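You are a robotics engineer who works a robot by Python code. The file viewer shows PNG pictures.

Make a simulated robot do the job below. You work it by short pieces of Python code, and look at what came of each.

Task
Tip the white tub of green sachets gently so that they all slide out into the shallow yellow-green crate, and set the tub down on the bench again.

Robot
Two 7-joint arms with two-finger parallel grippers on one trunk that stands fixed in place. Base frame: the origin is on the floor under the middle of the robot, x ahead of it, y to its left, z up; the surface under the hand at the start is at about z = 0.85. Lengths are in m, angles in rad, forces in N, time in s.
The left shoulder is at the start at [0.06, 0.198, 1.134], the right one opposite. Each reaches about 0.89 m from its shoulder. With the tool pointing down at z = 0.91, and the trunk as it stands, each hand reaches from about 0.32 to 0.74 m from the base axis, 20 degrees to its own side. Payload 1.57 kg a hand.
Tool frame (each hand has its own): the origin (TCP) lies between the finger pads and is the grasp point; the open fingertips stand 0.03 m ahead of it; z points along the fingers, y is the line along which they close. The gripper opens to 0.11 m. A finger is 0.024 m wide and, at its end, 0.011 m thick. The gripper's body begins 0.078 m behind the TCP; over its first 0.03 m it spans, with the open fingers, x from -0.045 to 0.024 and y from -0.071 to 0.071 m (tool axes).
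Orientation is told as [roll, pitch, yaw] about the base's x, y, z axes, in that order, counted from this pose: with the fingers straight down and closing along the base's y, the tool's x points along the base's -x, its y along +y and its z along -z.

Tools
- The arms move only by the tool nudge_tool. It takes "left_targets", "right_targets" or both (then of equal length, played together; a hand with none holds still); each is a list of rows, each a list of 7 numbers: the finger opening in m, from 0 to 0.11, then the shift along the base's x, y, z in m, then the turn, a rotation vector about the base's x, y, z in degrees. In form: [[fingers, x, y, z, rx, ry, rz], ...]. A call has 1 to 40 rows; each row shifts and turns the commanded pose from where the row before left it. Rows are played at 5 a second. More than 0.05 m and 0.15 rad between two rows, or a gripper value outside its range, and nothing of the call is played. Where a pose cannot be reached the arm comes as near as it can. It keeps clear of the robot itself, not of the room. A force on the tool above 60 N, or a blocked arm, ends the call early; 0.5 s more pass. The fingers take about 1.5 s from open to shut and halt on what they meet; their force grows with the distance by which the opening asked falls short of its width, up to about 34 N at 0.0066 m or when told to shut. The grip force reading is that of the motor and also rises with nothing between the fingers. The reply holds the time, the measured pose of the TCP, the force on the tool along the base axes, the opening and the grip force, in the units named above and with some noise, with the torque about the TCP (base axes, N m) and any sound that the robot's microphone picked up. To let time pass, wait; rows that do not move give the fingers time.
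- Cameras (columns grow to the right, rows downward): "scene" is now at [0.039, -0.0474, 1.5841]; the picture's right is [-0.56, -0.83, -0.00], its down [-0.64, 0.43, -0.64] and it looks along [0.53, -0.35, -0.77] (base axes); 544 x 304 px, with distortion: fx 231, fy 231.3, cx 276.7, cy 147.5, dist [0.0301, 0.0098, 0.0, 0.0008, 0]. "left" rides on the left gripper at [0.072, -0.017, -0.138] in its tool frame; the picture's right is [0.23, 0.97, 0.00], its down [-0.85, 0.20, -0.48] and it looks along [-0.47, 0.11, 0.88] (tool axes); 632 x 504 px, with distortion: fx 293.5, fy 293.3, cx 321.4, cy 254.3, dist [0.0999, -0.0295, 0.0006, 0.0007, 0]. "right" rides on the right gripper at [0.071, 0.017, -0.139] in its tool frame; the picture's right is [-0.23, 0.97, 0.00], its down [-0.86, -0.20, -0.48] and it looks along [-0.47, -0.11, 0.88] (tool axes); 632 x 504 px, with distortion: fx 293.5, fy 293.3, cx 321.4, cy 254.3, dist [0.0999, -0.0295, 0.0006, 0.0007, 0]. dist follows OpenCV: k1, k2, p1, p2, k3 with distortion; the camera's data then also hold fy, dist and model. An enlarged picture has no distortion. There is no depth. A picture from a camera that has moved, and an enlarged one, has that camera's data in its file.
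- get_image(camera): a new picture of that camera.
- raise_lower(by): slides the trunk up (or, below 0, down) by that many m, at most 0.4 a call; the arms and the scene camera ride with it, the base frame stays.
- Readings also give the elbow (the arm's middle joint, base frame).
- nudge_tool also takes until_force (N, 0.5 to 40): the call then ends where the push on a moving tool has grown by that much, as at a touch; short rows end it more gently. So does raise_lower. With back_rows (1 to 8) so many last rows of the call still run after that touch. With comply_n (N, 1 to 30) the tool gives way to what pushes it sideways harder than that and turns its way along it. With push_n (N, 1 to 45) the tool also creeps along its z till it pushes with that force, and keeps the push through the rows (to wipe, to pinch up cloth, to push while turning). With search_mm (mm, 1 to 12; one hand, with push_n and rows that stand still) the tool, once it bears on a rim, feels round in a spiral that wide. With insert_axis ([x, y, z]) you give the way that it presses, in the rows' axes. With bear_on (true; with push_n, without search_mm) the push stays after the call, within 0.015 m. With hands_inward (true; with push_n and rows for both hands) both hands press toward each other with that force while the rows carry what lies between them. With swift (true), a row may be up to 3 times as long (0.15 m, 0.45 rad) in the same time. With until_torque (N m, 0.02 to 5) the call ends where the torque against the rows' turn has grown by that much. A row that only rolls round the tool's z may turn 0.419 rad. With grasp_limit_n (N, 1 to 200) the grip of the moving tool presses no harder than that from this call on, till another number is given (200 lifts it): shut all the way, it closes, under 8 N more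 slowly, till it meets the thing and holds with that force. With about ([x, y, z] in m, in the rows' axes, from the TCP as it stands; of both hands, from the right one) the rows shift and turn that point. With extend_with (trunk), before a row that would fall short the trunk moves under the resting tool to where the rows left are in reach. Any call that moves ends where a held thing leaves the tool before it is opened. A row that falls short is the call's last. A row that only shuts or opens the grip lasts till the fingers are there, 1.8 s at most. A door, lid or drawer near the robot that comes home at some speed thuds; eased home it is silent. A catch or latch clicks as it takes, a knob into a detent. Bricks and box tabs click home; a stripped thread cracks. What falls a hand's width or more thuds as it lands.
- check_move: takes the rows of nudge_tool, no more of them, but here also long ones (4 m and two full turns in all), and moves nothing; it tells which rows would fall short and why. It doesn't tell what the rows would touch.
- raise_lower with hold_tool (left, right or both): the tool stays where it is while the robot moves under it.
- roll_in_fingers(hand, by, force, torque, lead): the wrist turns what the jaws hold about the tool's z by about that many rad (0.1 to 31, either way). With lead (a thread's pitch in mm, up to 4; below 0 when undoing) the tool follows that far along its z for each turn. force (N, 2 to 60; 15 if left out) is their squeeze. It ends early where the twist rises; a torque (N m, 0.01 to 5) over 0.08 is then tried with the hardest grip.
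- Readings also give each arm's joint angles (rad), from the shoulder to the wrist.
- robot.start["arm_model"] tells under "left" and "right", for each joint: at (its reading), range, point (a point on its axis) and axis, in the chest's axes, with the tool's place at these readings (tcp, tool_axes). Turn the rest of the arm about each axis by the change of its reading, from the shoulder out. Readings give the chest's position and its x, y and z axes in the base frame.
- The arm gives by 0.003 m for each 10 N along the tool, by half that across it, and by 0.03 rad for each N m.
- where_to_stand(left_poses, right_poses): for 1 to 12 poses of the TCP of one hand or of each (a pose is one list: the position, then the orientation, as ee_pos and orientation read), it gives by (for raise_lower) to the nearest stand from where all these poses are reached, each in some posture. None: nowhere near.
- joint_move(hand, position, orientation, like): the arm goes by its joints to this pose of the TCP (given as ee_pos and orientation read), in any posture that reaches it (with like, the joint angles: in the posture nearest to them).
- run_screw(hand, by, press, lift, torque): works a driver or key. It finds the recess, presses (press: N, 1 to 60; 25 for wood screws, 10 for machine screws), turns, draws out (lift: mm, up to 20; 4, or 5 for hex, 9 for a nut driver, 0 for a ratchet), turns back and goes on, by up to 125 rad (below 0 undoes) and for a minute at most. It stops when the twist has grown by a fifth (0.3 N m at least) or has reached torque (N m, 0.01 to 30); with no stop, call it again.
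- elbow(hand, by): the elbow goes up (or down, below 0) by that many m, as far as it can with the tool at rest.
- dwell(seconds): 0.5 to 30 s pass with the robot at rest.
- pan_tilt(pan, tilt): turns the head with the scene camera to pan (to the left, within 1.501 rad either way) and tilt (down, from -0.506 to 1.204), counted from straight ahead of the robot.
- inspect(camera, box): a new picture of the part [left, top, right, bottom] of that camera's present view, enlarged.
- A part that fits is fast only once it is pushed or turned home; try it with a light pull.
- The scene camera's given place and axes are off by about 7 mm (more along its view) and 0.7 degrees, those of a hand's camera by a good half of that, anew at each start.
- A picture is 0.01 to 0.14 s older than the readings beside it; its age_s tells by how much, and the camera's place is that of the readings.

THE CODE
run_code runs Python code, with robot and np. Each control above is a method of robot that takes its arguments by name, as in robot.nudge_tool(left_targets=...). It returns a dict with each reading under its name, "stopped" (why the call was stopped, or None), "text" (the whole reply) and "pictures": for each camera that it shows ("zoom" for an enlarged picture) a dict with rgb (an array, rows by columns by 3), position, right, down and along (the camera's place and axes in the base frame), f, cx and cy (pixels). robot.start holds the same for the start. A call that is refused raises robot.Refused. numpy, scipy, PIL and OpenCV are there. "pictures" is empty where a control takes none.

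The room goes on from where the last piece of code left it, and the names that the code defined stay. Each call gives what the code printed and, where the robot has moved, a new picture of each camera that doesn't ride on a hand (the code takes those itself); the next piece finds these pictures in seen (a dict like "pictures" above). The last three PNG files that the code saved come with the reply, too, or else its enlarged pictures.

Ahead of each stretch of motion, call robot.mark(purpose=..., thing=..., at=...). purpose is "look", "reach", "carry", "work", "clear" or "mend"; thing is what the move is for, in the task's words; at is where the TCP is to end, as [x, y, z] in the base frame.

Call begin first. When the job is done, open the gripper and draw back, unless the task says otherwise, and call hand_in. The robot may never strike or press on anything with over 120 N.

Request:
begin()

```text
The code runs in /workdir/runs/start0.
time_s: 0.0
left_ee_pos: [0.3913, -0.0021, 1.1714]
left_orientation: [-0.001, 0.0, 0.001]
left_contact_force: [0.4, -0.5, -0.1]
left_moment: [0.02, -0.02, -0.01]
left_width: 0.1098
left_gripper_force: 0.1
left_joint angles: [-1.244, 0.3, -0.637, 1.71, -0.11, 1.393, 0.642]
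left_elbow: [0.1172, 0.1987, 1.4376]
right_ee_pos: [0.1866, -0.5783, 1.1699]
right_orientation: [0.001, 0.0, 0.001]
right_contact_force: [0.1, 0.4, 0.4]
right_moment: [-0.06, 0.01, 0.02]
right_width: 0.1101
right_gripper_force: 0.0
right_joint angles: [1.407, -0.244, 0.222, 1.662, -0.079, 1.395, -1.183]
right_elbow: [0.0617, -0.2674, 1.4352]
trunk travel left (down, up): [-0.582, 0.008]
chest position: [0.0015, -0.0005, 1.1337]
chest axes: [[1.0, 0.0002, -0.0006], [-0.0002, 1.0, 0.0011], [0.0006, -0.0011, 1.0]]
head pan, tilt: [-0.592, 0.88]
at 0 s; pictures: scene
```

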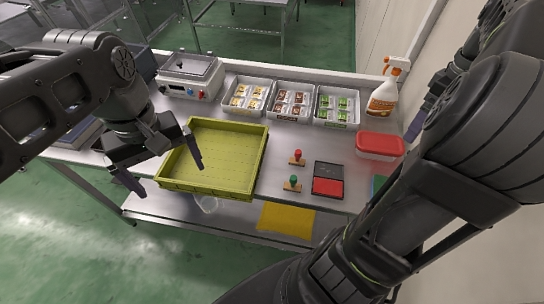

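```python
from PIL import Image
import cv2
print(robot.start.keys())
print(robot.start['arm_model'])
def save(p,name,s=1):
    im=Image.fromarray(p['rgb'])
    if s!=1: im=im.resize((im.width*s,im.height*s),Image.LANCZOS)
    im.save(name)
r=robot.get_image(camera='scene'); S0=r['pictures']['scene']
print({k:v for k,v in S0.items() if k!='rgb'})
save(S0,'s.png',3)
r=robot.get_image(camera='right'); R0=r['pictures']['right']; save(R0,'r.png',2)
r=robot.get_image(camera='left'); L0=r['pictures']['left']; save(L0,'l.png',2)
print({k:v for k,v in R0.items() if k!='rgb'})
print({k:v for k,v in L0.items() if k!='rgb'})
```

```text
dict_keys(['stopped', 'text', 'time_s', 'left_ee_pos', 'left_orientation', 'left_contact_force', 'left_moment', 'left_width', 'left_gripper_force', 'left_joint angles', 'left_elbow', 'right_ee_pos', 'right_orientation', 'right_contact_force', 'right_moment', 'right_width', 'right_gripper_force', 'right_joint angles', 'right_elbow', 'trunk travel left (down, up)', 'chest position', 'chest axes', 'head pan, tilt', 'pictures', 'arm_model'])
{'left': {'at': [-1.24407, 0.29985, -0.63652, 1.70972, -0.1103, 1.39242, 0.64211], 'range': [[-2.25147, 2.25147], [-1.46608, 2.05949], [-2.56563, 2.56563], [0.03491, 2.56563], [-2.86234, 2.86234], [-1.41372, 1.41372], [-3.00197, 3.00197]], 'point': [[0.0594, 0.1445, -0.1504], [0.0593, 0.1997, 0.0001], [0.068, 0.2057, 0.0918], [0.1175, 0.1988, 0.3047], [0.2094, 0.1351, 0.3212], [0.3891, 0.0008, 0.2813], [0.3892, 0.0007, 0.2113]], 'axis': [[-0.0006, 0.3439, 0.939], [0.9472, 0.3014, -0.1098], [-0.0942, -0.0659, -0.9934], [0.5795, 0.8077, -0.1085], [-0.7887, 0.5893, 0.1751], [0.5986, 0.8011, -0.0002], [-0.0018, 0.0017, 1.0]], 'slides': [False, False, False, False, False, False, False], 'tcp': [0.3896, 0.0004, 0.0383], 'tool_axes':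 [[-1.0, -0.0005, -0.0018], [-0.0005, 1.0, -0.0017], [0.0018, -0.0017, -1.0]]}, 'right': {'at': [1.40708, -0.24487, 0.22113, 1.66103, -0.07784, 1.39504, -1.18246], 'range': [[-2.25147, 2.25147], [-1.46608, 2.05949], [-2.56563, 2.56563], [0.03491, 2.56563], [-2.86234, 2.86234], [-1.41372, 1.41372], [-3.00197, 3.00197]], 'point': [[0.0594, -0.1424, -0.1501], [0.0593, -0.1972, 0.0005], [0.0556, -0.2071, 0.0923], [0.0603, -0.2635, 0.3034], [0.1, -0.368, 0.3202], [0.185, -0.5757, 0.2807], [0.185, -0.5758, 0.2107]], 'axis': [[0.0006, 0.3419, -0.9398], [0.9866, 0.1532, 0.0564], [-0.0402, -0.1069, 0.9935], [0.9279, 0.365, 0.0768], [0.3729, -0.9115, -0.1736], [0.9256, 0.3786, 0.0002], [0.0006, -0.001, -1.0]], 'slides': [False, False, False, False, False, False, False], 'tcp': [0.1851, -0.5759, 0.0377], 'tool_axes': [[-1.0, 0.0, -0.0006], [0.0, 1.0, -0.001], [0.0006, -0.001, -1.0]]}}
{'position': array([ 0.039 , -0.0474,  1.5841]), 'right': array([-5.580e-01, -8.298e-01, -5.000e-04]), 'down': array([-0.6397,  0.4306, -0.6368]), 'along': array([ 0.5286, -0.355 , -0.7711]), 'f': 231.0, 'cx': 276.7, 'cy': 147.5, 'fy': 231.3, 'dist': array([0.0301, 0.0098, 0.    , 0.0008, 0.    ]), 'model': 'radial', 'age_s': 0.039}
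{'position': array([ 0.1144, -0.5612,  1.3068]), 'right': array([2.267e-01, 9.740e-01, 5.000e-04]), 'down': array([ 0.8553, -0.1994,  0.4783]), 'along': array([ 0.4661, -0.108 , -0.8781]), 'f': 293.5, 'cx': 321.4, 'cy': 254.3, 'fy': 293.3, 'dist': array([ 0.0999, -0.0295,  0.0006,  0.0007,  0.    ]), 'model': 'radial', 'age_s': 0.044}
{'position': array([ 0.3199, -0.0185,  1.3105]), 'right': array([-2.275e-01,  9.738e-01, -2.000e-04]), 'down': array([0.8543, 0.1997, 0.4799]), 'along': array([ 0.4674,  0.109 , -0.8774]), 'f': 293.5, 'cx': 321.4, 'cy': 254.3, 'fy': 293.3, 'dist': array([ 0.0999, -0.0295,  0.0006,  0.0007,  0.    ]), 'model': 'radial', 'age_s': 0.04}
at 0 s; pictures: s.png, r.png, l.png
```

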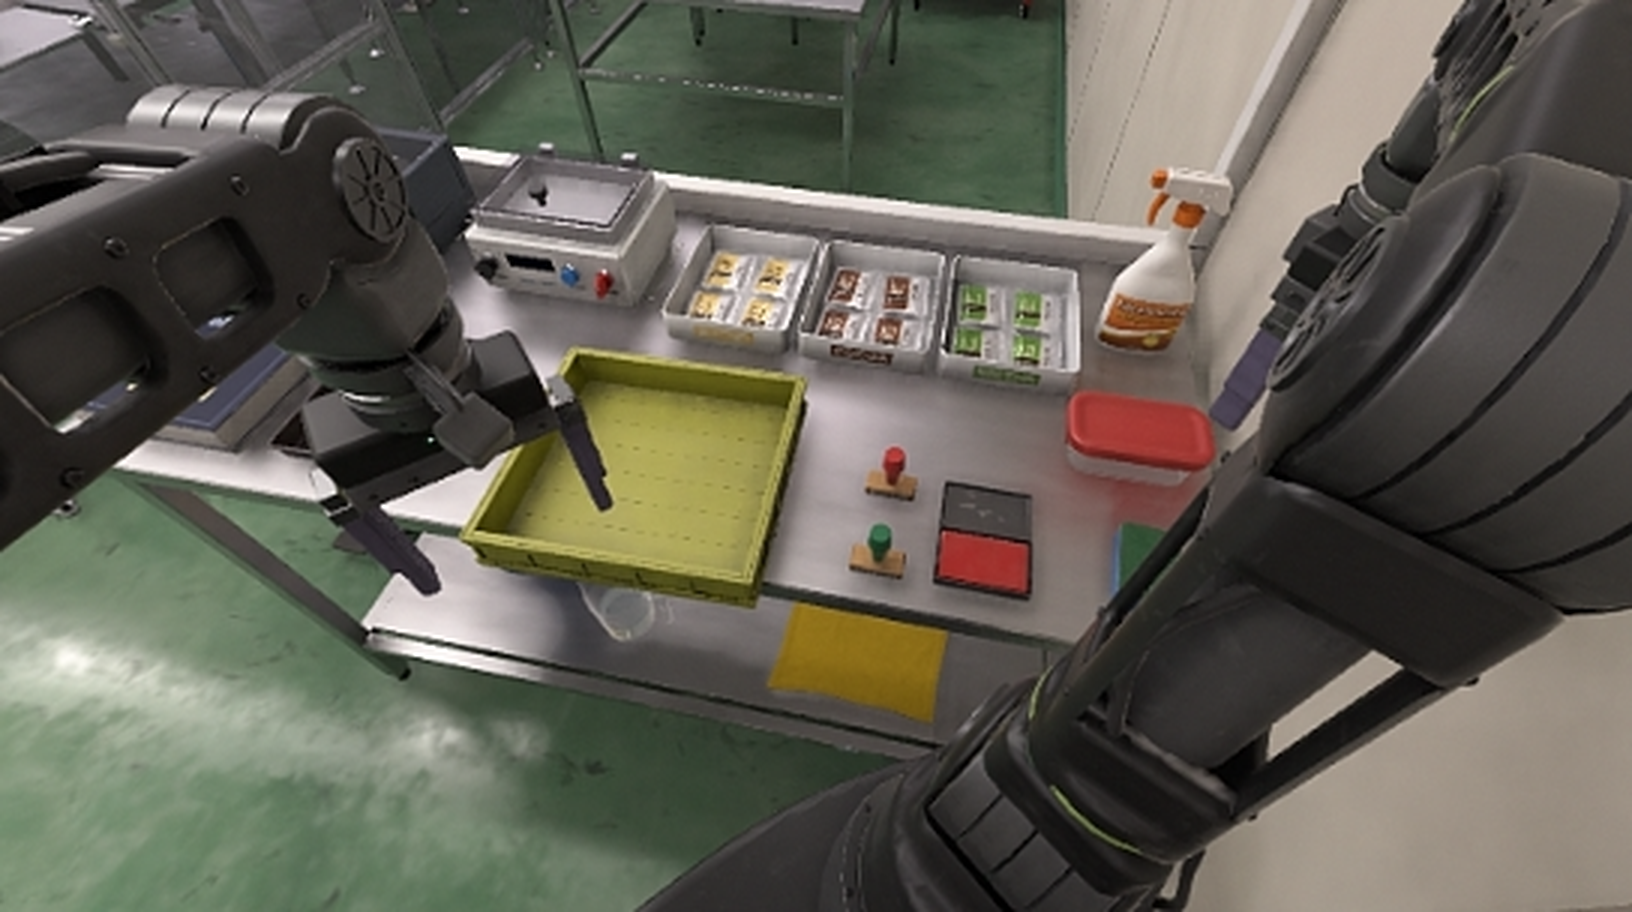

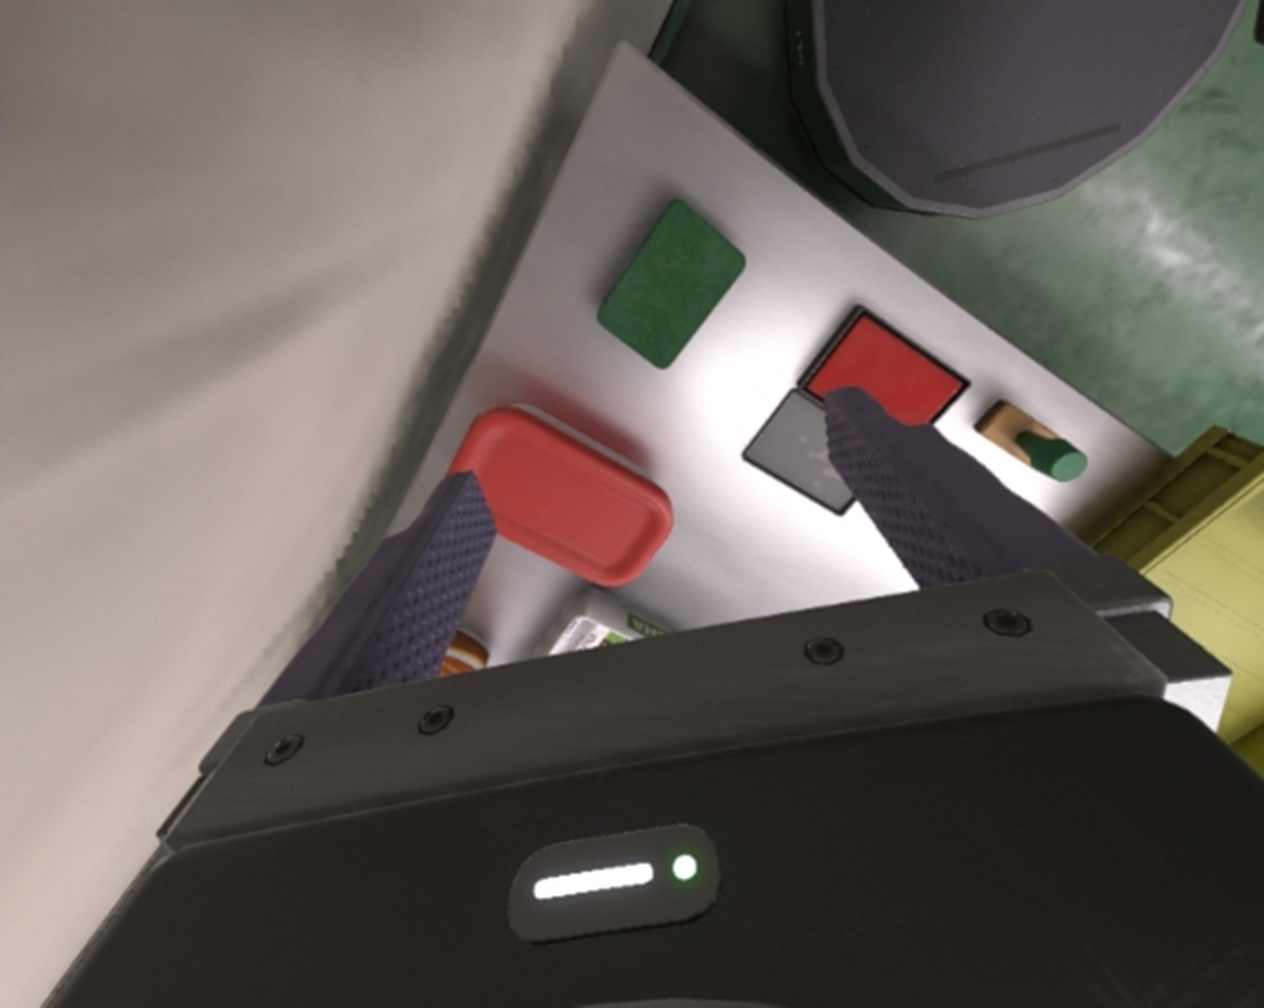

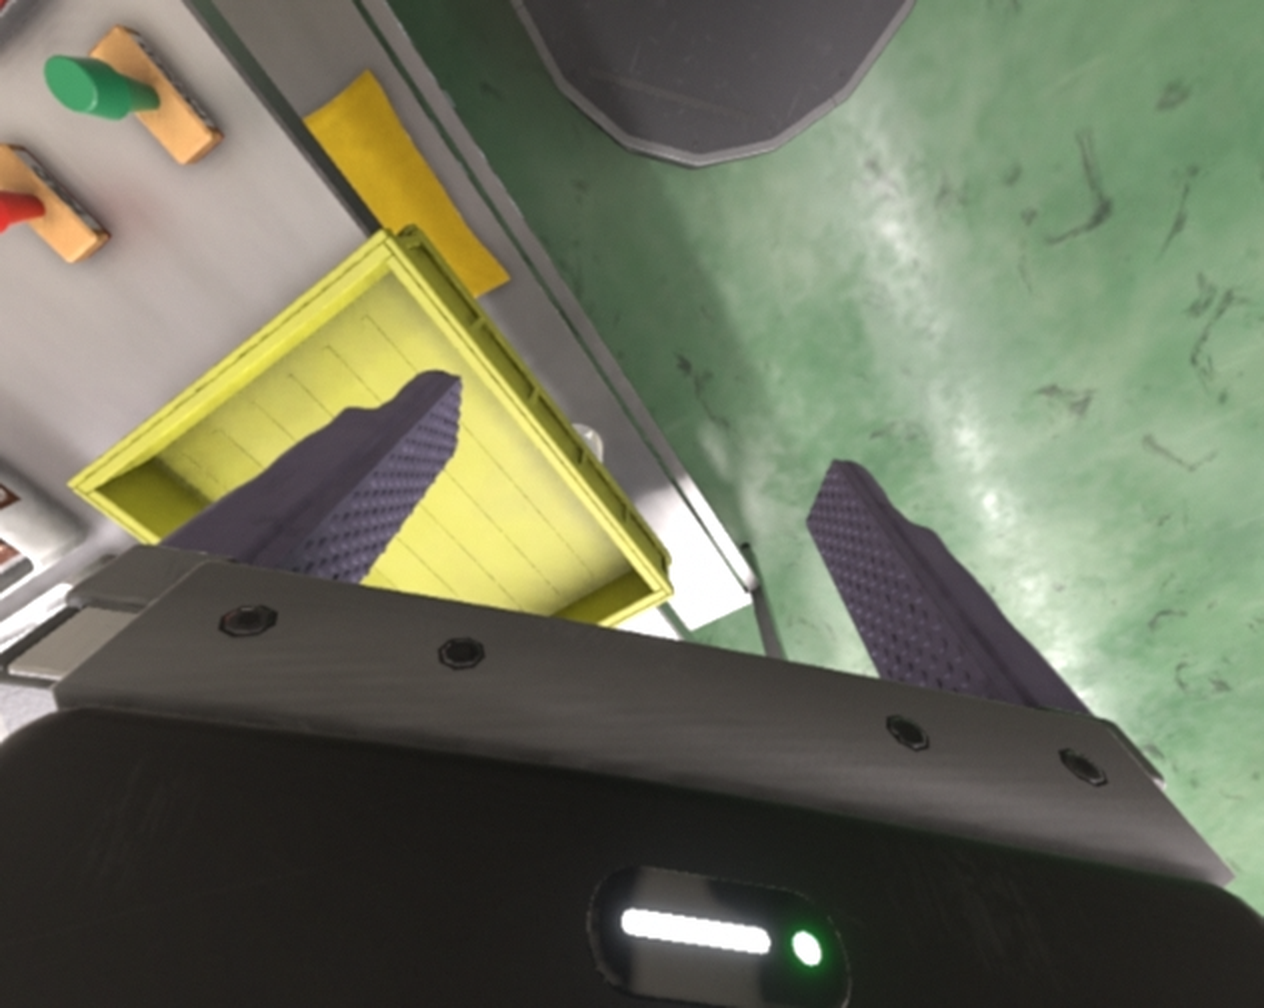

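```python
r=robot.inspect(camera='scene',box=[300,70,390,140]); Z1=r['pictures']['zoom']; print(Z1['rgb'].shape,{k:v for k,v in Z1.items() if k!='rgb'}); save(Z1,'z1.png',2)
r=robot.inspect(camera='scene',box=[140,100,290,215]); Z2=r['pictures']['zoom']; print(Z2['rgb'].shape,{k:v for k,v in Z2.items() if k!='rgb'}); save(Z2,'z2.png',2)
r=robot.inspect(camera='scene',box=[260,45,430,210]); Z3=r['pictures']['zoom']; print(Z3['rgb'].shape,{k:v for k,v in Z3.items() if k!='rgb'}); save(Z3,'z3.png',2)
```

```text
(307, 544, 3) {'position': array([ 0.039 , -0.0474,  1.5841]), 'right': array([-5.580e-01, -8.298e-01, -5.000e-04]), 'down': array([-0.6397,  0.4306, -0.6368]), 'along': array([ 0.5286, -0.355 , -0.7711]), 'f': 1019.6, 'cx': -27.1, 'cy': 340.0, 'age_s': 0.039}
(307, 544, 3) {'position': array([ 0.039 , -0.0474,  1.5841]), 'right': array([-5.580e-01, -8.298e-01, -5.000e-04]), 'down': array([-0.6397,  0.4306, -0.6368]), 'along': array([ 0.5286, -0.355 , -0.7711]), 'f': 619.3, 'cx': 435.5, 'cy': 126.8, 'age_s': 0.039}
(307, 544, 3) {'position': array([ 0.039 , -0.0474,  1.5841]), 'right': array([-5.580e-01, -8.298e-01, -5.000e-04]), 'down': array([-0.6397,  0.4306, -0.6368]), 'along': array([ 0.5286, -0.355 , -0.7711]), 'f': 432.8, 'cx': 146.3, 'cy': 190.5, 'age_s': 0.039}
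at 0 s; pictures: z1.png, z2.png, z3.png
```

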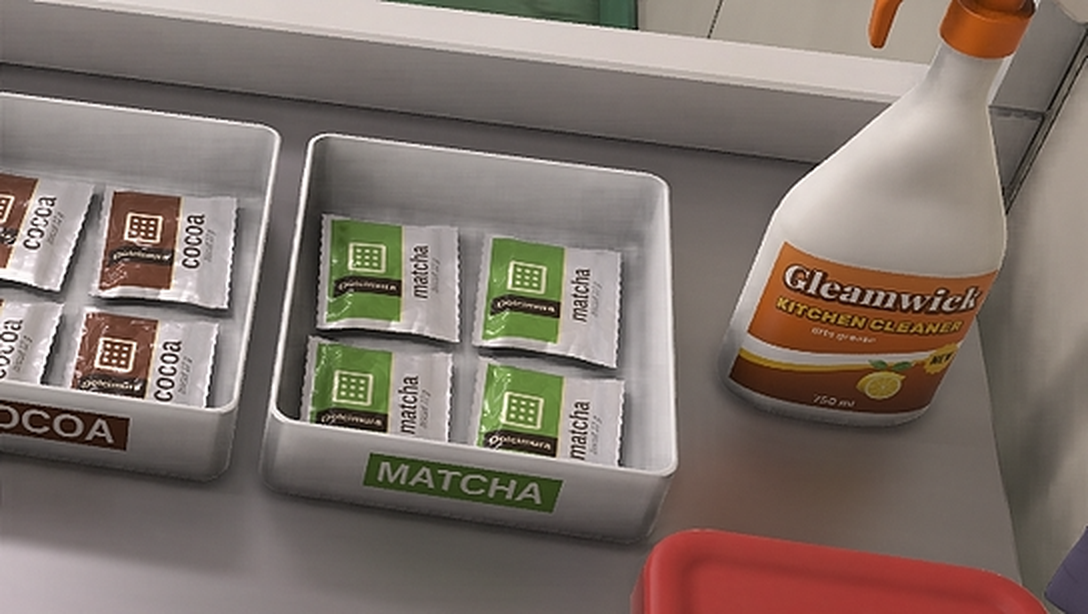

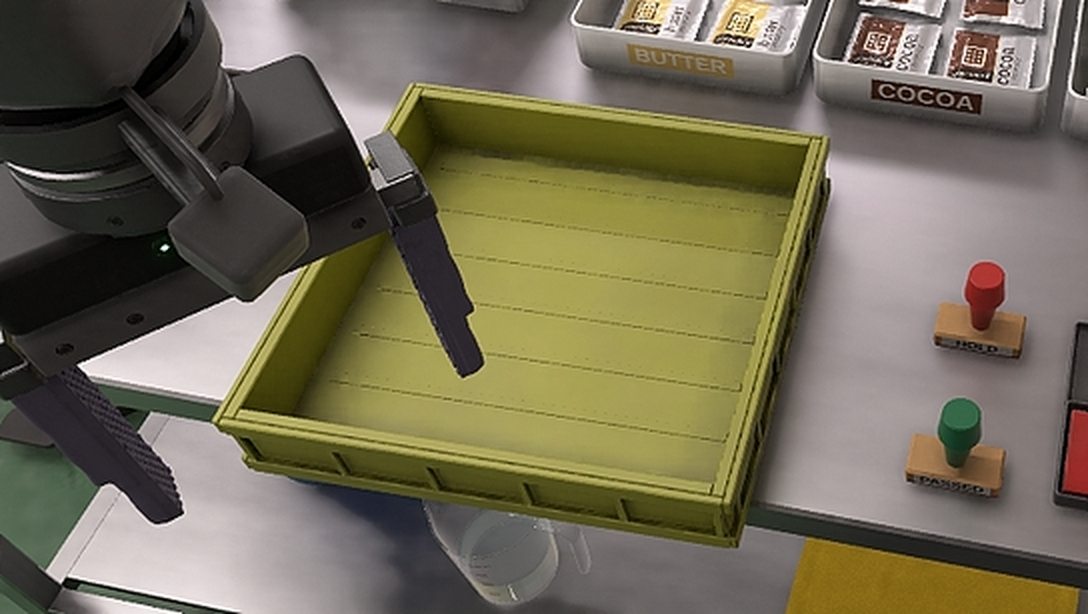

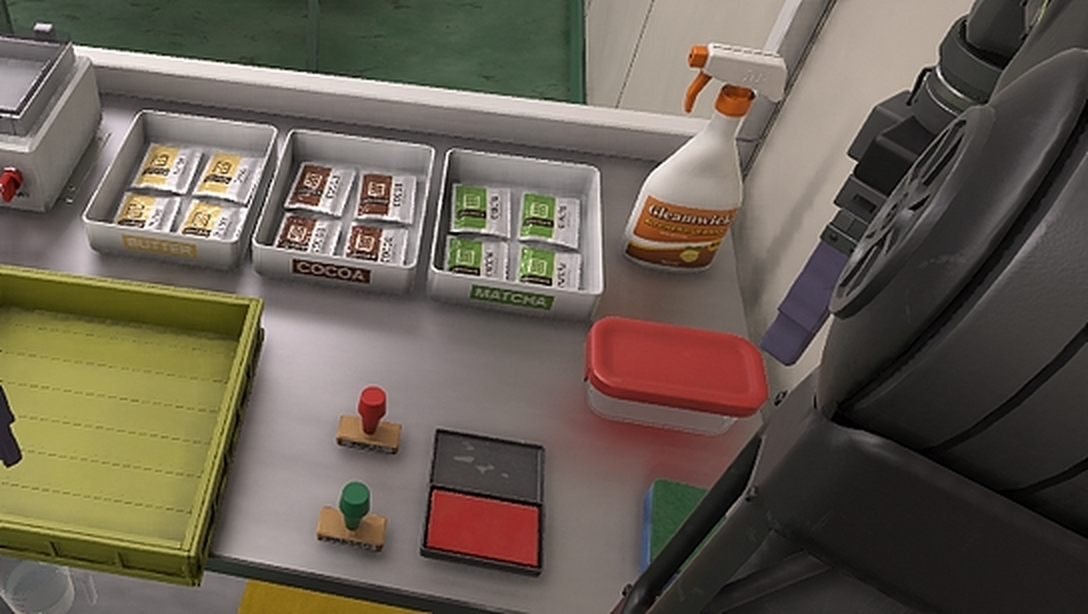

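```python
np.set_printoptions(precision=4,suppress=True)
def ray(p,u,v):
    fy=p.get('fy',p['f'])
    if 'dist' in p:
        K=np.array([[p['f'],0,p['cx']],[0,fy,p['cy']],[0,0,1.]])
        x,y=cv2.undistortPoints(np.array([[[u,v]]],float),K,np.array(p['dist'],float))[0,0]
    else:
        x,y=(u-p['cx'])/p['f'],(v-p['cy'])/fy
    d=x*np.array(p['right'])+y*np.array(p['down'])+np.array(p['along'])
    return np.array(p['position']),d/np.linalg.norm(d)
def un(u,v,s): return (u+.5)/s-.5,(v+.5)/s-.5
def hit(p,u,v,z,s=1):
    o,d=ray(p,*un(u,v,s)); return o+d*(z-o[2])/d[2]
def tri(*obs):
    A=np.zeros((3,3));b=np.zeros(3);rs=[]
    for p,u,v,s in obs:
        o,d=ray(p,*un(u,v,s));M=np.eye(3)-np.outer(d,d);A+=M;b+=M@o;rs.append((o,M))
    X=np.linalg.solve(A,b)
    return X,[round(float(np.linalg.norm(M@(X-o))),4) for o,M in rs]
def proj(p,X,s=1):
    X=np.atleast_2d(X)-np.array(p['position'])
    c=np.stack([X@np.array(p['right']),X@np.array(p['down']),X@np.array(p['along'])],1)
    K=np.array([[p['f'],0,p['cx']],[0,p.get('fy',p['f']),p['cy']],[0,0,1.]])
    uv=cv2.projectPoints(c,np.zeros(3),np.zeros(3),K,np.array(p.get('dist',np.zeros(5)),float))[0][:,0]
    return (uv+.5)*s-.5
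print('crate near right top',tri((Z2,735,503,2),(L0,385,231,2)))
print('crate far right top',tri((Z2,829,137,2),(L0,69,485,2)))
print('crate near left top',tri((Z2,214,421,2),(L0,672,594,2)))
print('green stamp top',tri((Z2,961,412,2),(L0,72,84,2),(R0,1067,465,2)))
print('green stamp top',tri((L0,72,84,2),(R0,1067,465,2)))
print('ink pad corner near right',tri((Z3,541,568,2),(R0,861,307,2)))
print('ink pad corner near left',tri((Z3,421,549,2),(R0,969,383,2)))
print('ink pad corner far right',tri((Z3,544,445,2),(R0,744,456,2)))
for z in (0.85,):
    print('tub bottom',hit(Z1,275,490,z,2),hit(Z1,640,543,z,2))
for z in (0.89,0.90,0.91,0.92):
    print(z,'tub top',[hit(Z1,u,v,z,2) for u,v in [(268,419),(676,478),(668,175),(311,132)]])
print('bench edge',hit(Z2,750,503,.85,2),hit(Z2,1080,555,.85,2),hit(Z2,100,382,.85,2),hit(R0,624,40,.85,2),hit(R0,1170,455,.85,2),hit(R0,420,470,.85,2))
```

```text
crate near right top (array([ 0.3884, -0.1763,  0.895 ]), [0.0074, 0.0074])
crate far right top (array([ 0.6396, -0.4109,  0.8742]), [0.0054, 0.0054])
crate near left top (array([0.5355, 0.0498, 1.009 ]), [0.0009, 0.0009])
green stamp top (array([ 0.3517, -0.3188,  0.9228]), [0.0075, 0.0061, 0.0022])
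green stamp top (array([ 0.3523, -0.3143,  0.919 ]), [0.0005, 0.0005])
ink pad corner near right (array([ 0.219 , -0.4338,  0.8823]), [0.0016, 0.0016])
ink pad corner near left (array([ 0.2945, -0.3596,  0.8761]), [0.0003, 0.0003])
ink pad corner far right (array([ 0.3099, -0.5266,  0.8885]), [0.0011, 0.0011])
tub bottom [ 0.5531 -0.593   0.85  ] [ 0.4239 -0.719   0.85  ]
0.89 tub top [array([ 0.5651, -0.5921,  0.89  ]), array([ 0.4237, -0.7284,  0.89  ]), array([ 0.5931, -0.9022,  0.89  ]), array([ 0.7342, -0.7639,  0.89  ])]
0.9 tub top [array([ 0.5575, -0.5843,  0.9   ]), array([ 0.4182, -0.7186,  0.9   ]), array([ 0.5851, -0.8899,  0.9   ]), array([ 0.7242, -0.7535,  0.9   ])]
0.91 tub top [array([ 0.5499, -0.5764,  0.91  ]), array([ 0.4126, -0.7088,  0.91  ]), array([ 0.5771, -0.8775,  0.91  ]), array([ 0.7142, -0.7432,  0.91  ])]
0.92 tub top [array([ 0.5423, -0.5686,  0.92  ]), array([ 0.4071, -0.699 ,  0.92  ]), array([ 0.5692, -0.8652,  0.92  ]), array([ 0.7042, -0.7329,  0.92  ])]
bench edge [ 0.4104 -0.2002  0.85  ] [ 0.2604 -0.3567  0.85  ] [0.7499 0.1337 0.85  ] [ 0.043  -0.5563  0.85  ] [ 0.4042 -0.1961  0.85  ] [ 0.2774 -0.7925  0.85  ]
at 0 s; pictures: none, as the robot has not moved
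```

```python
from scipy.spatial.transform import Rotation as Rot, Slerp
from scipy.optimize import least_squares
a=np.radians(-45.5)
D=np.array([np.cos(a),np.sin(a),0]);Lf=np.array([-np.sin(a),np.cos(a),0]);U=np.array([0,0,1.])
B=np.stack([D,Lf,U],1)
tb=lambda X:np.array(X)@B
fb=lambda *x:B@np.array(x,float)
for z in (0.90,0.91,0.92):
    print(z,'crate',[tb(hit(Z2,u,v,z,2)) for u,v in [(735,503),(829,137),(412,83),(214,421)]])
    print(z,'crate L',[tb(hit(L0,u,v,z,2)) for u,v in [(385,231),(69,485),(672,594)]])
    print(z,'tub',[tb(hit(Z1,u,v,z,2)) for u,v in [(268,419),(676,478),(668,175),(311,132)]])
print('crate foot',tb(hit(Z2,737,547,.85,2)),tb(hit(Z2,246,466,.85,2)),tb(hit(L0,415,226,.85,2)))
print('tub foot',tb(hit(Z1,275,490,.85,2)),tb(hit(Z1,640,543,.85,2)))
print('bottle foot',tb(hit(Z1,725,400,.85,2)),tb(hit(Z1,915,425,.85,2)))
print('red box',[tb(hit(Z3,u,v,.92,2)) for u,v in [(592,315),(762,338),(765,418),(584,390)]])
print('stamps',tb(hit(Z2,961,412,.92,2)),tb(hit(Z2,987,275,.92,2)))
print('bench right edge',tb(hit(R0,624,40,.85,2)),tb(hit(R0,420,470,.85,2)))
R00=np.diag([-1.,1,-1])
def ori2R(o): return Rot.from_euler('xyz',o).as_matrix()@R00
def R2ori(R): return Rot.from_matrix(R@R00.T).as_euler('xyz')
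def graspR(lean,d=D,l=Lf):
    t=np.radians(lean); z=-np.cos(t)*U-np.sin(t)*l; x=np.cos(t)*l-np.sin(t)*U
    return np.stack([x,np.cross(z,x),z],1)
def rows_from(p0,R0_,poses):
    rows=[];p=np.array(p0);R=R0_
    for w,pp,RR in poses:
        rows.append([float(w),*map(float,pp-p),*map(float,np.degrees(Rot.from_matrix(RR@R.T).as_rotvec()))]);p=pp;R=RR
    return rows
st=robot.start
p0=np.array(st['right_ee_pos']);Rr0=ori2R(st['right_orientation'])
for lean in (20,30,35,40):
    Rg=graspR(lean); g=fb(0.795,-0.085,0.90)
    P=[(0.05,g+fb(-0.03,0.05,0.12),Rg),(0.04,g,Rg),(0.0,g+fb(0,0,0.07),Rg),(0,fb(0.46,0.33,1.02),Rg)]
    for t in (30,60,90,125,135): P.append((0,fb(0.46,0.33,1.02),Rot.from_rotvec(D*np.radians(t)).as_matrix()@Rg))
    rows=rows_from(p0,Rr0,P)
    lr=[[0.11,-0.08,0.26,0,0,0,0]]+[[0.11,0,0,0,0,0,0]]*(len(rows)-1)
    r=robot.check_move(right_targets=rows,left_targets=lr); print(lean,r['text'])
```

```text
0.9 crate [array([0.4034, 0.1507, 0.9   ]), array([0.7235, 0.1644, 0.9   ]), array([0.7158, 0.5084, 0.9   ]), array([0.3928, 0.4956, 0.9   ])]
0.9 crate L [array([0.3886, 0.1569, 0.9   ]), array([0.7043, 0.1698, 0.9   ]), array([0.3766, 0.4912, 0.9   ])]
0.9 tub [array([ 0.8075, -0.0119,  0.9   ]), array([ 0.8057, -0.2054,  0.9   ]), array([ 1.0448, -0.2064,  0.9   ]), array([ 1.0451, -0.0116,  0.9   ])]
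0.91 crate [array([0.3984, 0.1484, 0.91  ]), array([0.7138, 0.1619, 0.91  ]), array([0.7063, 0.5009, 0.91  ]), array([0.388 , 0.4883, 0.91  ])]
0.91 crate L [array([0.3849, 0.1584, 0.91  ]), array([0.6929, 0.1709, 0.91  ]), array([0.3733, 0.4845, 0.91  ])]
0.91 tub [array([ 0.7966, -0.0118,  0.91  ]), array([ 0.7948, -0.2025,  0.91  ]), array([ 1.0304, -0.2034,  0.91  ]), array([ 1.0307, -0.0115,  0.91  ])]
0.92 crate [array([0.3934, 0.1461, 0.92  ]), array([0.7041, 0.1594, 0.92  ]), array([0.6967, 0.4934, 0.92  ]), array([0.3831, 0.481 , 0.92  ])]
0.92 crate L [array([0.3812, 0.1598, 0.92  ]), array([0.6815, 0.172 , 0.92  ]), array([0.3699, 0.4777, 0.92  ])]
0.92 tub [array([ 0.7857, -0.0117,  0.92  ]), array([ 0.7839, -0.1996,  0.92  ]), array([ 1.016 , -0.2005,  0.92  ]), array([ 1.0163, -0.0114,  0.92  ])]
crate foot [0.3983 0.1523 0.85  ] [0.3891 0.4923 0.85  ] [0.3872 0.1578 0.85  ]
tub foot [ 0.8107 -0.0212  0.85  ] [ 0.81   -0.2016  0.85  ]
bottle foot [ 0.9247 -0.2466  0.85  ] [ 0.9249 -0.3428  0.85  ]
red box [array([ 0.7516, -0.1876,  0.92  ]), array([ 0.7531, -0.3599,  0.92  ]), array([ 0.6446, -0.3485,  0.92  ]), array([ 0.6452, -0.1784,  0.92  ])]
stamps [0.4834 0.024  0.92  ] [0.596  0.0237 0.92  ]
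bench right edge [ 0.4269 -0.3593  0.85  ] [ 0.7597 -0.3576  0.85  ]
20 right hand would fall short: row 4 (row 4: joint 6 at its end (1 is at the shoulder); short by 0.102 m and 0.0 rad; another posture of the arm reaches the last pose; with extend_with the robot looks for a place from which the rows are in reach)
30 right hand would fall short: row 1, 4, 5 (row 1: joint 6 at its end (1 is at the shoulder); short by 0.007 m and 0.052 rad; another posture of the arm reaches the last pose; with extend_with the robot looks for a place from which the rows are in reach)
35 right hand would fall short: row 1, 2, 4, 5 (row 1: joint 6 at its end (1 is at the shoulder); short by 0.008 m and 0.052 rad; another posture of the arm reaches the last pose; with extend_with the robot looks for a place from which the rows are in reach)
40 right hand would fall short: row 1, 2, 3, 4, 5 (row 1: joint 6 at its end (1 is at the shoulder); short by 0.009 m and 0.07 rad; another posture of the arm reaches the last pose; with extend_with the robot looks for a place from which the rows are in reach)
at 0 s; pictures: scene
```

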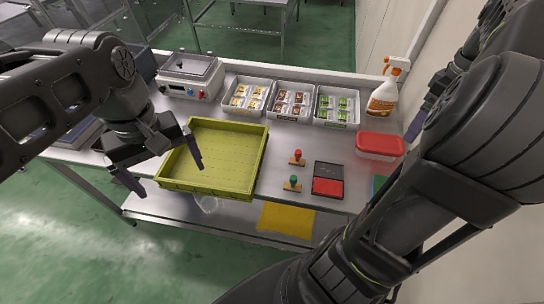

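```python
AM=robot.start['arm_model']; CH=np.array(st['chest position'])
def fk(q,h='right',ch=None):
    m=AM[h];R=np.eye(3);t=np.zeros(3);pts=[]
    ch=CH if ch is None else ch
    for i in range(7):
        p=np.array(m['point'][i]);ax=np.array(m['axis'][i]);ax=ax/np.linalg.norm(ax)
        pts.append(R@p+t+ch)
        Ri=cv2.Rodrigues(ax*(q[i]-m['at'][i]))[0]
        t=R@(p-Ri@p)+t;R=R@Ri
    return R@np.array(m['tcp'])+t+ch,R@np.array(m['tool_axes']).T,np.array(pts)
def ik(p,R,q0,h='right',ch=None,w6=0.0,free6=True):
    rg=np.array(AM[h]['range']).copy()
    if free6: rg[5]=[-2.5,2.5]
    q0=np.clip(q0,rg[:,0]+1e-3,rg[:,1]-1e-3)
    def f(q):
        pp,RR,_=fk(q,h,ch)
        return np.r_[(pp-p)*100,cv2.Rodrigues(RR@R.T)[0].ravel()*30,0.02*(q-q0),w6*q[5]]
    s=least_squares(f,q0,bounds=(rg[:,0],rg[:,1]),max_nfev=150)
    return s.x,np.linalg.norm(s.fun[:6])/100
q0=np.array(st['right_joint angles'])
qg=np.array([1.0,0.9,0.2,0.7,0.5,1.3,1.5])
for lean in (0,20,30,35,40,-30):
  for dz in (0,0.07,0.12):
    q,e=ik(fb(0.795,-0.085,0.895+dz),graspR(lean),qg,w6=0.3)
    print(lean,dz,q,round(e,4),tb(fk(q)[2][3]))
```

```text
0 0 [ 0.5987  0.8758 -0.3204  0.8926 -0.0026  1.1494  1.5886] 0.0001 [ 0.4743 -0.0906  1.2419]
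0 0.07 [ 0.5584  0.7894 -0.3465  0.8496 -0.0034  1.2838  1.5889] 0.0001 [ 0.4633 -0.0908  1.268 ]
0 0.12 [ 0.5411  0.7566 -0.3583  0.764  -0.0038  1.4043  1.589 ] 0.0001 [ 0.4585 -0.0909  1.2777]
20 0 [ 0.3345  1.0442 -0.7233  0.8223 -0.0065  1.2118  1.7218] 0.0001 [ 0.4721 -0.0191  1.2187]
20 0.07 [ 0.2903  0.9545 -0.765   0.7931 -0.007   1.3319  1.6834] 0.0001 [ 0.4628 -0.0218  1.2474]
20 0.12 [ 0.2819  0.9146 -0.7841  0.7137 -0.0075  1.4444  1.6556] 0.0001 [ 0.4591 -0.0263  1.2589]
30 0 [ 0.2713  1.1673 -0.8792  0.7378 -0.0075  1.2825  1.7806] 0.0001 [0.4705 0.0072 1.1922]
30 0.07 [ 0.2232  1.0715 -0.9256  0.7294 -0.0081  1.3838  1.7253] 0.0001 [0.4628 0.0053 1.2242]
30 0.12 [ 0.2161  1.0249 -0.9493  0.6598 -0.0089  1.4855  1.6852] 0.0001 [ 0.46   -0.0003  1.2379]
35 0 [ 0.2589  1.2345 -0.9482  0.6783 -0.0085  1.3294  1.8073] 0.0001 [0.47   0.0162 1.1755]
35 0.07 [ 0.2064  1.1346 -0.9969  0.6861 -0.0085  1.4176  1.7444] 0.0001 [0.4632 0.0158 1.2097]
35 0.12 [ 0.1986  1.0842 -1.0232  0.6237 -0.0093  1.5122  1.6986] 0.0002 [0.4609 0.01   1.2248]
40 0 [ 0.2613  1.3048 -1.0132  0.6016 -0.0096  1.3866  1.832 ] 0.0002 [0.4701 0.0215 1.1564]
40 0.07 [ 0.201   1.1993 -1.0634  0.633  -0.0095  1.4574  1.7622] 0.0002 [0.4639 0.0235 1.1935]
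40 0.12 [ 0.1915  1.145  -1.0922  0.5798 -0.0102  1.5435  1.711 ] 0.0002 [0.4621 0.0181 1.2102]
-30 0 [1.1041 0.9439 0.3727 0.7841 0.0072 1.2444 1.389 ] 0.0001 [ 0.4712 -0.1917  1.1983]
-30 0.07 [1.0916 0.8385 0.3916 0.7763 0.0069 1.3459 1.4451] 0.0001 [ 0.4628 -0.19    1.2304]
-30 0.12 [1.0678 0.7924 0.3967 0.7128 0.0069 1.4451 1.4857] 0.0001 [ 0.4591 -0.1848  1.2448]
at 0 s; pictures: none, as the robot has not moved
```

```python
def pourR(lean,tilt,yaw=0,pitch=0):
    return Rot.from_rotvec(U*np.radians(yaw)).as_matrix()@Rot.from_rotvec(-Lf*np.radians(pitch)).as_matrix()@Rot.from_rotvec(D*np.radians(tilt)).as_matrix()@graspR(lean)
for yaw in (0,15):
  q=np.array([0.22,1.07,-0.92,0.73,0,1.38,1.72])
  for (d,l,z,t) in [(0.74,-0.06,0.97,3),(0.66,0.0,1.0,8),(0.57,0.1,1.02,15),(0.5,0.2,1.03,22),(0.47,0.28,1.03,30),(0.46,0.32,1.02,45),(0.46,0.33,1.01,60),(0.46,0.33,1.01,90),(0.46,0.3,1.01,125),(0.46,0.3,1.06,135)]:
    q,e=ik(fb(d,l,z),pourR(30,t,yaw),q,w6=0.1)
    print(yaw,t,q,round(e,4),tb(fk(q)[2][3]),tb(fk(q)[2][5]))
```

```text
0 3 [-0.0388  0.9159 -1.0076  1.1615 -0.0063  1.212   1.7624] 0.0 [0.4195 0.0332 1.2893] [0.7399 0.0504 1.1865]
0 8 [-0.3905  0.7548 -1.1178  1.5029 -0.0053  1.1562  1.8576] 0.0 [0.3518 0.0452 1.3537] [0.6599 0.0911 1.2253]
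0 15 [-0.7186  0.6388 -1.1187  1.6958  0.0038  1.1567  2.0819] 0.0 [0.2898 0.0374 1.3936] [0.5699 0.1629 1.2547]
0 22 [-0.8307  0.5867 -0.9464  1.7124  0.018   1.147   2.327 ] 0.0 [0.2674 0.0304 1.4051] [0.4999 0.2338 1.2706]
0 30 [-0.7504  0.5901 -0.7149  1.6397  0.0307  1.0773  2.4674] 0.0 [0.2759 0.0355 1.3998] [0.4699 0.28   1.273 ]
0 45 [-0.6067  0.4805 -0.5101  1.7696  0.0548  0.7862  2.4614] 0.0 [0.2963 0.0041 1.4055] [0.4599 0.2571 1.2547]
0 60 [-0.5071  0.3933 -0.4623  1.9568  0.3629  0.4854  2.115 ] 0.0 [ 0.3072 -0.0247  1.4097] [0.4599 0.2085 1.2205]
0 90 [ 0.1162  0.3512 -0.0129  2.2252  1.8009  0.5131  0.4531] 0.0 [ 0.3595 -0.0736  1.3887] [0.46   0.1196 1.1315]
0 125 [1.539  1.4541 1.1826 2.2334 1.1222 0.2283 0.0312] 0.0 [ 0.4246 -0.2714  1.0505] [0.46   0.0579 0.9888]
0 135 [1.584  1.6543 1.2896 2.2337 0.7007 0.2198 0.3726] 0.0 [ 0.4019 -0.2666  0.9959] [0.46   0.0653 0.9971]
15 3 [-0.152   0.8649 -1.0735  1.3408 -0.0212  1.0162  1.5406] 0.0 [0.3986 0.0404 1.3118] [0.7113 0.0466 1.1865]
15 8 [-0.4966  0.7391 -1.1989  1.6163 -0.0077  1.0186  1.6201] 0.0 [0.3324 0.0486 1.3652] [0.6363 0.0879 1.2253]
15 15 [-0.8068  0.6438 -1.1929  1.7602  0.0041  1.076   1.8329] 0.0 [0.2743 0.039  1.3986] [0.5536 0.1608 1.2547]
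15 22 [-0.8853  0.5925 -0.995   1.7423  0.0187  1.1096  2.0704] 0.0 [0.2582 0.0312 1.4073] [0.4911 0.2327 1.2706]
15 30 [-0.754   0.5917 -0.7201  1.6398  0.0345  1.0774  2.2028] 0.0 [0.2753 0.0359 1.3998] [0.4699 0.28   1.273 ]
15 45 [-0.4938  0.4889 -0.4083  1.7181  0.0654  0.8559  2.18  ] 0.0 [0.3113 0.0033 1.3991] [0.4762 0.2592 1.2547]
15 60 [-0.0411  0.408   0.0217  1.8562  0.1466  0.6191  2.0089] 0.0 [ 0.3529 -0.0442  1.3889] [0.4913 0.2126 1.2205]
15 90 [1.0519 0.7103 1.0293 2.0416 0.2635 0.3301 1.5093] 0.0 [ 0.4459 -0.166   1.2837] [0.5144 0.1267 1.1315]
15 125 [1.4825 1.4951 1.2606 2.0248 0.0693 0.4786 1.1262] 0.0 [ 0.4332 -0.2544  1.042 ] [0.5226 0.0662 0.9889]
15 135 [1.5026 1.6416 1.3597 2.0312 0.0335 0.5192 1.153 ] 0.0 [ 0.4193 -0.248   1.0029] [0.5207 0.0732 0.9972]
at 0 s; pictures: none, as the robot has not moved
```

```python
from scipy.interpolate import PchipInterpolator
# key: d,l,z, lean, yaw, pitch, width   (lean about the tub's depth axis; yaw about z)
def keyR(lean,yaw,pitch): return pourR(lean,0,yaw,pitch)
def keypose(k): return (float(np.clip(k[6],0,0.11)),fb(*k[:3]),keyR(*k[3:6]))
def path(keys,vmax=0.03,wmax=7.5,ramp=3,n=None,posef=keypose):
    K=np.array(keys,float);P=[posef(k) for k in K]
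    c=[0]
    for A,Bb in zip(P[:-1],P[1:]):
        c.append(c[-1]+max(np.linalg.norm(A[1]-Bb[1])/vmax,np.degrees(Rot.from_matrix(A[2]@Bb[2].T).magnitude())/wmax,1e-3))
    f=PchipInterpolator(c,K)
    ss=np.linspace(0,c[-1],300);PP=[posef(k) for k in f(ss)]
    cc=np.r_[0,np.cumsum([max(np.linalg.norm(A[1]-Bb[1])/vmax,np.degrees(Rot.from_matrix(A[2]@Bb[2].T).magnitude())/wmax,1e-9) for A,Bb in zip(PP[:-1],PP[1:])])]
    n=n or int(np.ceil(cc[-1]+ramp))
    i=np.arange(n)+.5; v=np.minimum(1,np.minimum(i,n-i)/ramp); u=np.cumsum(v)/v.sum()*cc[-1]
    return [posef(k) for k in f(np.interp(u,cc,ss))]
b0=tb(p0)
k0=[*b0,0,135.5,0,0.11]
print(np.degrees(Rot.from_matrix(keypose(k0)[2]@Rr0.T).magnitude()))
kA=[0.71,-0.09,1.06,10,0,3,0.06]
PA=path([k0,[0.61,-0.17,1.12,3,72,1,0.09],kA])
rowsA=rows_from(p0,Rr0,PA);print(len(rowsA))
n=len(rowsA);i=np.arange(n)+.5;v=np.minimum(1,np.minimum(i,n-i)/4);v/=v.sum()
lrowsA=[[0.11,float(-0.02*x),float(0.2*x),0,0,0,0] for x in v]
print(robot.check_move(right_targets=rowsA,left_targets=lrowsA)['text'])
for LN in (28,32,35):
  keys=[[0.61,-0.17,1.12,3,72,1,0.09],kA,[0.77,-0.075,1.0,LN-8,0,2,.05],[0.795,-0.065,0.95,LN,0,0,.04],[0.795,-0.09,0.905,LN,0,0,.04],[0.79,-0.09,0.94,LN,0,2,0],[0.775,-0.085,0.98,LN,0,4,0]]
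  for (d,l,z,t) in [(0.73,-0.06,1.0,3),(0.66,0.0,1.015,8),(0.57,0.1,1.03,15),(0.5,0.2,1.035,22),(0.47,0.28,1.03,30),(0.46,0.32,1.02,45),(0.45,0.33,1.01,60),(0.45,0.33,1.01,75),(0.45,0.33,1.01,90),(0.45,0.32,1.01,105),(0.45,0.3,1.01,125),(0.45,0.32,1.06,135)]:
    keys.append([d,l,z,LN-t,2,2,0])
  rows=rows_from(p0,Rr0,[keypose(k) for k in keys])
  lr=[[0.11,-0.02,0.2,0,0,0,0]]+[[0.11,0,0,0,0,0,0]]*(len(rows)-1)
  print(LN,robot.check_move(right_targets=rows,left_targets=lr)['text'])
```

```text
0.0810284667660491
22
every row is in reach
28 every row is in reach
32 every row is in reach
35 right hand would fall short: row 4 (row 4: joint 6 at its end (1 is at the shoulder); short by 0.005 m and 0.017 rad; another posture of the arm reaches the last pose; with extend_with the robot looks for a place from which the rows are in reach)
at 0 s; pictures: scene
```

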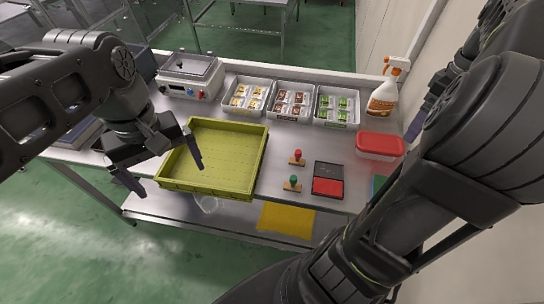

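```python
cmd={'p':p0.copy(),'R':Rr0.copy()}
def show(r):
    print('t',r['time_s'],'stopped',r['stopped'],'bench',tb(r['right_ee_pos']),'w',r['right_width'],'grip',r['right_gripper_force'],'F',r['right_contact_force'],'M',r['right_moment'])
    print('q',r['right_joint angles'],'elbow',tb(r['right_elbow']),'chest',r['chest position'])
    print('err',np.array(r['right_ee_pos'])-cmd['p'],np.degrees(Rot.from_matrix(ori2R(r['right_orientation'])@cmd['R'].T).as_rotvec()))
    for ln in r['text'].splitlines():
        if 'sound' in ln.lower() or 'heard' in ln.lower() or 'short' in ln.lower(): print(ln)
def play(P,**kw):
    rows=rows_from(cmd['p'],cmd['R'],P)
    r=robot.nudge_tool(right_targets=rows,**kw)
    if r['stopped']: cmd['p']=np.array(r['right_ee_pos']);cmd['R']=ori2R(r['right_orientation'])
    else: cmd['p']=P[-1][1].copy();cmd['R']=P[-1][2].copy()
    show(r);return r
robot.mark(purpose='reach',thing='white tub of green sachets',at=[float(x) for x in PA[-1][1]])
r=play(PA,left_targets=lrowsA)
RA=robot.get_image(camera='right')['pictures']['right'];save(RA,'r.png',2)
```

```text
t 5.9 stopped None bench [ 0.7083 -0.0897  1.0624] w 0.0589 grip 0.0 F [0.4, -0.5, 0.5] M [0.03, -0.03, 0.0]
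q [1.073, 0.375, 0.674, 1.396, -0.747, 1.351, 2.068] elbow [ 0.3885 -0.1745  1.3552] chest [0.0018, -0.0004, 1.1337]
err [-0.001   0.0014  0.0024] [-0.0629 -0.0838 -0.0305]
at 6 s; pictures: scene, r.png
```

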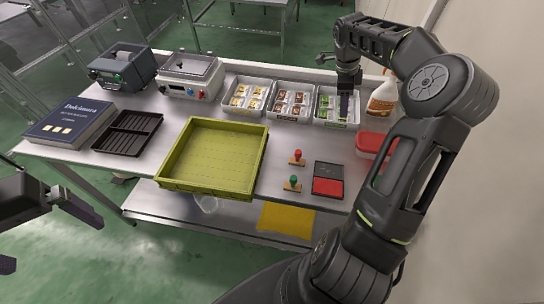

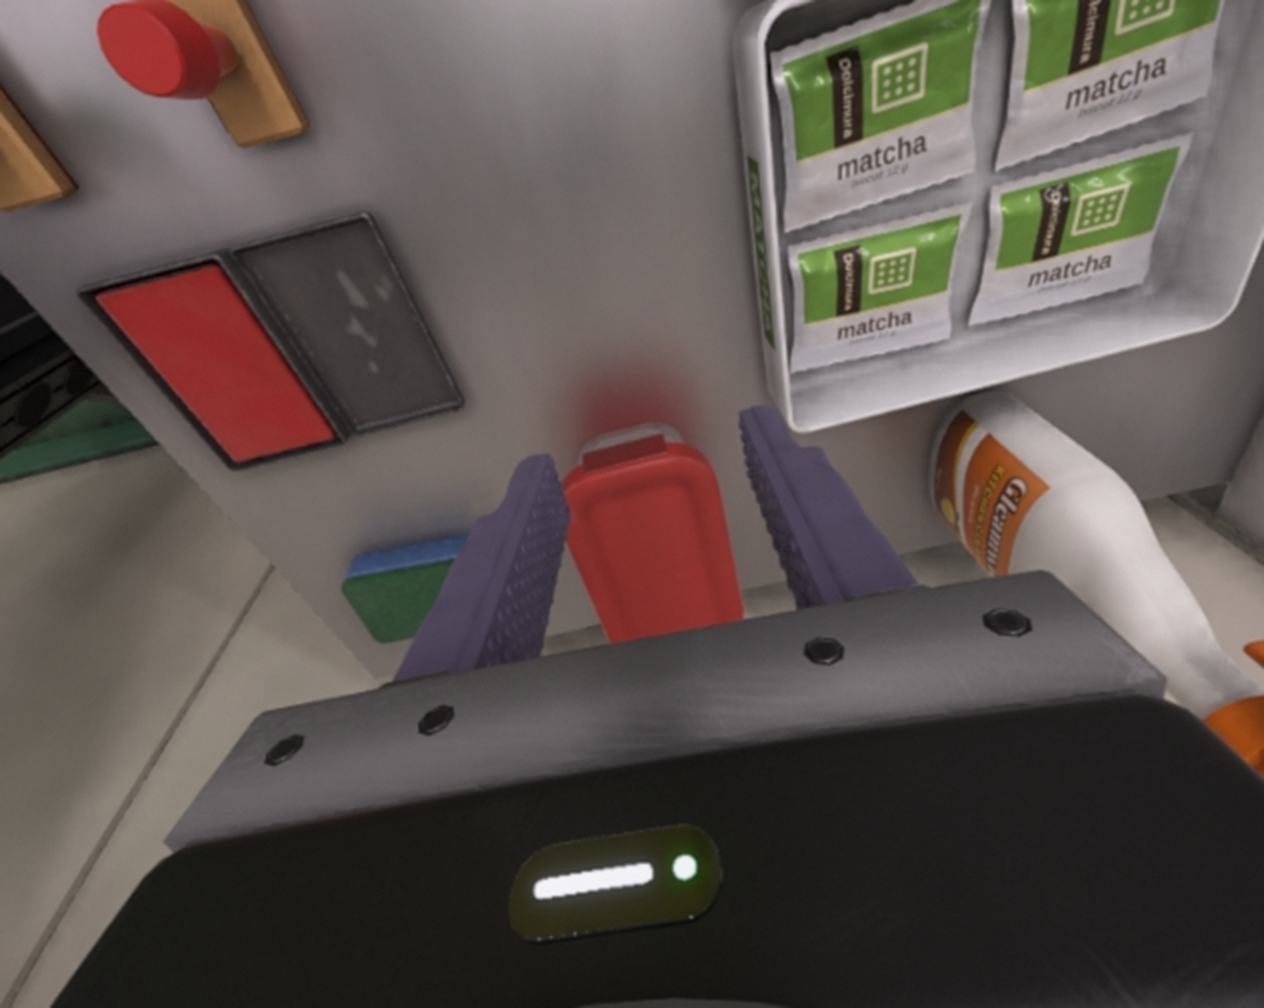

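```python
def T(name,*o):
    X,e=tri(*o);print(name,tb(X),e);return X
T('ink near right',(R0,861,307,2),(RA,232,468,2))
T('ink near left',(R0,969,383,2),(RA,81,291,2))
T('ink far right',(R0,744,456,2),(RA,463,404,2))
T('ink far left',(R0,842,514,2),(RA,368,212,2))
T('bench corner',(R0,624,40,2),(RA,385,683,2))
T('label right top',(Z1,563,481,2),(RA,774,346,2))
T('label left top',(Z1,370,453,2),(RA,756,163,2))
T('label right bottom',(Z1,553,513,2),(RA,767,342,2),(R0,630,612,2))
T('rim near right',(Z1,670,472,2),(RA,795,428,2))
T('rim near left',(Z1,274,413,2),(RA,765,14,2))
T('rim far right',(Z1,663,179,2),(RA,1226,320,2))
T('sachet NL',(Z1,351,385,2),(RA,899,78,2))
T('sachet NR',(Z1,520,410,2),(RA,892,269,2))
T('sachet FR',(Z1,524,276,2),(RA,1101,207,2))
for z in (.9,.905,.91,.915,.92):
    print(z,[tb(hit(RA,u,v,z,2)) for u,v in [(762,50),(789,405),(830,425),(1200,329),(1255,260)]])
```

```text
ink near right [ 0.4642 -0.1415  0.867 ] [0.0011, 0.0011]
ink near left [ 0.4637 -0.0377  0.8674] [0.0016, 0.0016]
ink far right [ 0.6019 -0.139   0.8588] [0.0027, 0.0027]
ink far left [ 0.6009 -0.0349  0.8578] [0.0029, 0.0029]
bench corner [ 0.4335 -0.3627  0.8563] [0.0071, 0.0071]
label right top [ 0.7848 -0.1438  0.9007] [0.0095, 0.0095]
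label left top [ 0.7784 -0.0554  0.9123] [0.0058, 0.0058]
label right bottom [ 0.7785 -0.1434  0.8849] [0.0093, 0.0059, 0.0074]
rim near right [ 0.7918 -0.1918  0.9075] [0.0096, 0.0096]
rim near left [ 0.7807 -0.0099  0.9285] [0.0041, 0.0041]
rim far right [ 1.0177 -0.1945  0.9039] [0.0114, 0.0114]
sachet NL [ 0.8393 -0.0441  0.899 ] [0.0056, 0.0056]
sachet NR [ 0.8501 -0.1268  0.884 ] [0.0085, 0.0085]
sachet FR [ 0.9452 -0.1244  0.8897] [0.01, 0.01]
0.9 [array([ 0.7856, -0.0165,  0.9   ]), array([ 0.7868, -0.1703,  0.9   ]), array([ 0.8087, -0.1898,  0.9   ]), array([ 0.9963, -0.1873,  0.9   ]), array([ 1.0101, -0.1563,  0.9   ])]
0.905 [array([ 0.7845, -0.0162,  0.905 ]), array([ 0.7855, -0.1673,  0.905 ]), array([ 0.8071, -0.1864,  0.905 ]), array([ 0.9914, -0.184 ,  0.905 ]), array([ 1.005 , -0.1535,  0.905 ])]
0.91 [array([ 0.7833, -0.0158,  0.91  ]), array([ 0.7843, -0.1642,  0.91  ]), array([ 0.8055, -0.183 ,  0.91  ]), array([ 0.9865, -0.1807,  0.91  ]), array([ 0.9999, -0.1507,  0.91  ])]
0.915 [array([ 0.7821, -0.0155,  0.915 ]), array([ 0.7831, -0.1612,  0.915 ]), array([ 0.8039, -0.1796,  0.915 ]), array([ 0.9816, -0.1773,  0.915 ]), array([ 0.9947, -0.1479,  0.915 ])]
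0.92 [array([ 0.7809, -0.0151,  0.92  ]), array([ 0.7819, -0.1581,  0.92  ]), array([ 0.8023, -0.1762,  0.92  ]), array([ 0.9768, -0.174 ,  0.92  ]), array([ 0.9896, -0.1451,  0.92  ])]
at 6 s; pictures: none, as the robot has not moved
```

```python
kB=[0.783,-0.055,0.975,26,0,1,0.04]
PB=path([kA,kB],vmax=0.022,wmax=5,ramp=2)
PC=path([kB,[0.785,-0.083,0.905,33,0,0,0.03]],vmax=0.015,wmax=4,ramp=2)
t=robot.check_move(right_targets=rows_from(cmd['p'],cmd['R'],PB+PC))['text'];print(len(PB),t)
if 'every row' in t:
    robot.mark(purpose='reach',thing='white tub of green sachets',at=[float(x) for x in PB[-1][1]])
    r=play(PB)
    RB=robot.get_image(camera='right')['pictures']['right'];save(RB,'r.png',2)
    rB=r
```

```text
8 every row is in reach
t 7.9 stopped None bench [ 0.7824 -0.0543  0.9785] w 0.0397 grip 0.0 F [0.2, -0.7, 0.7] M [-0.02, 0.02, -0.02]
q [0.384, 0.853, -0.237, 0.859, -0.569, 1.41, 1.981] elbow [ 0.4584 -0.0404  1.2611] chest [0.0017, -0.0011, 1.1335]
err [0.0001 0.0009 0.0035] [ 0.1232 -0.0971 -0.3294]
at 8 s; pictures: scene, r.png
```

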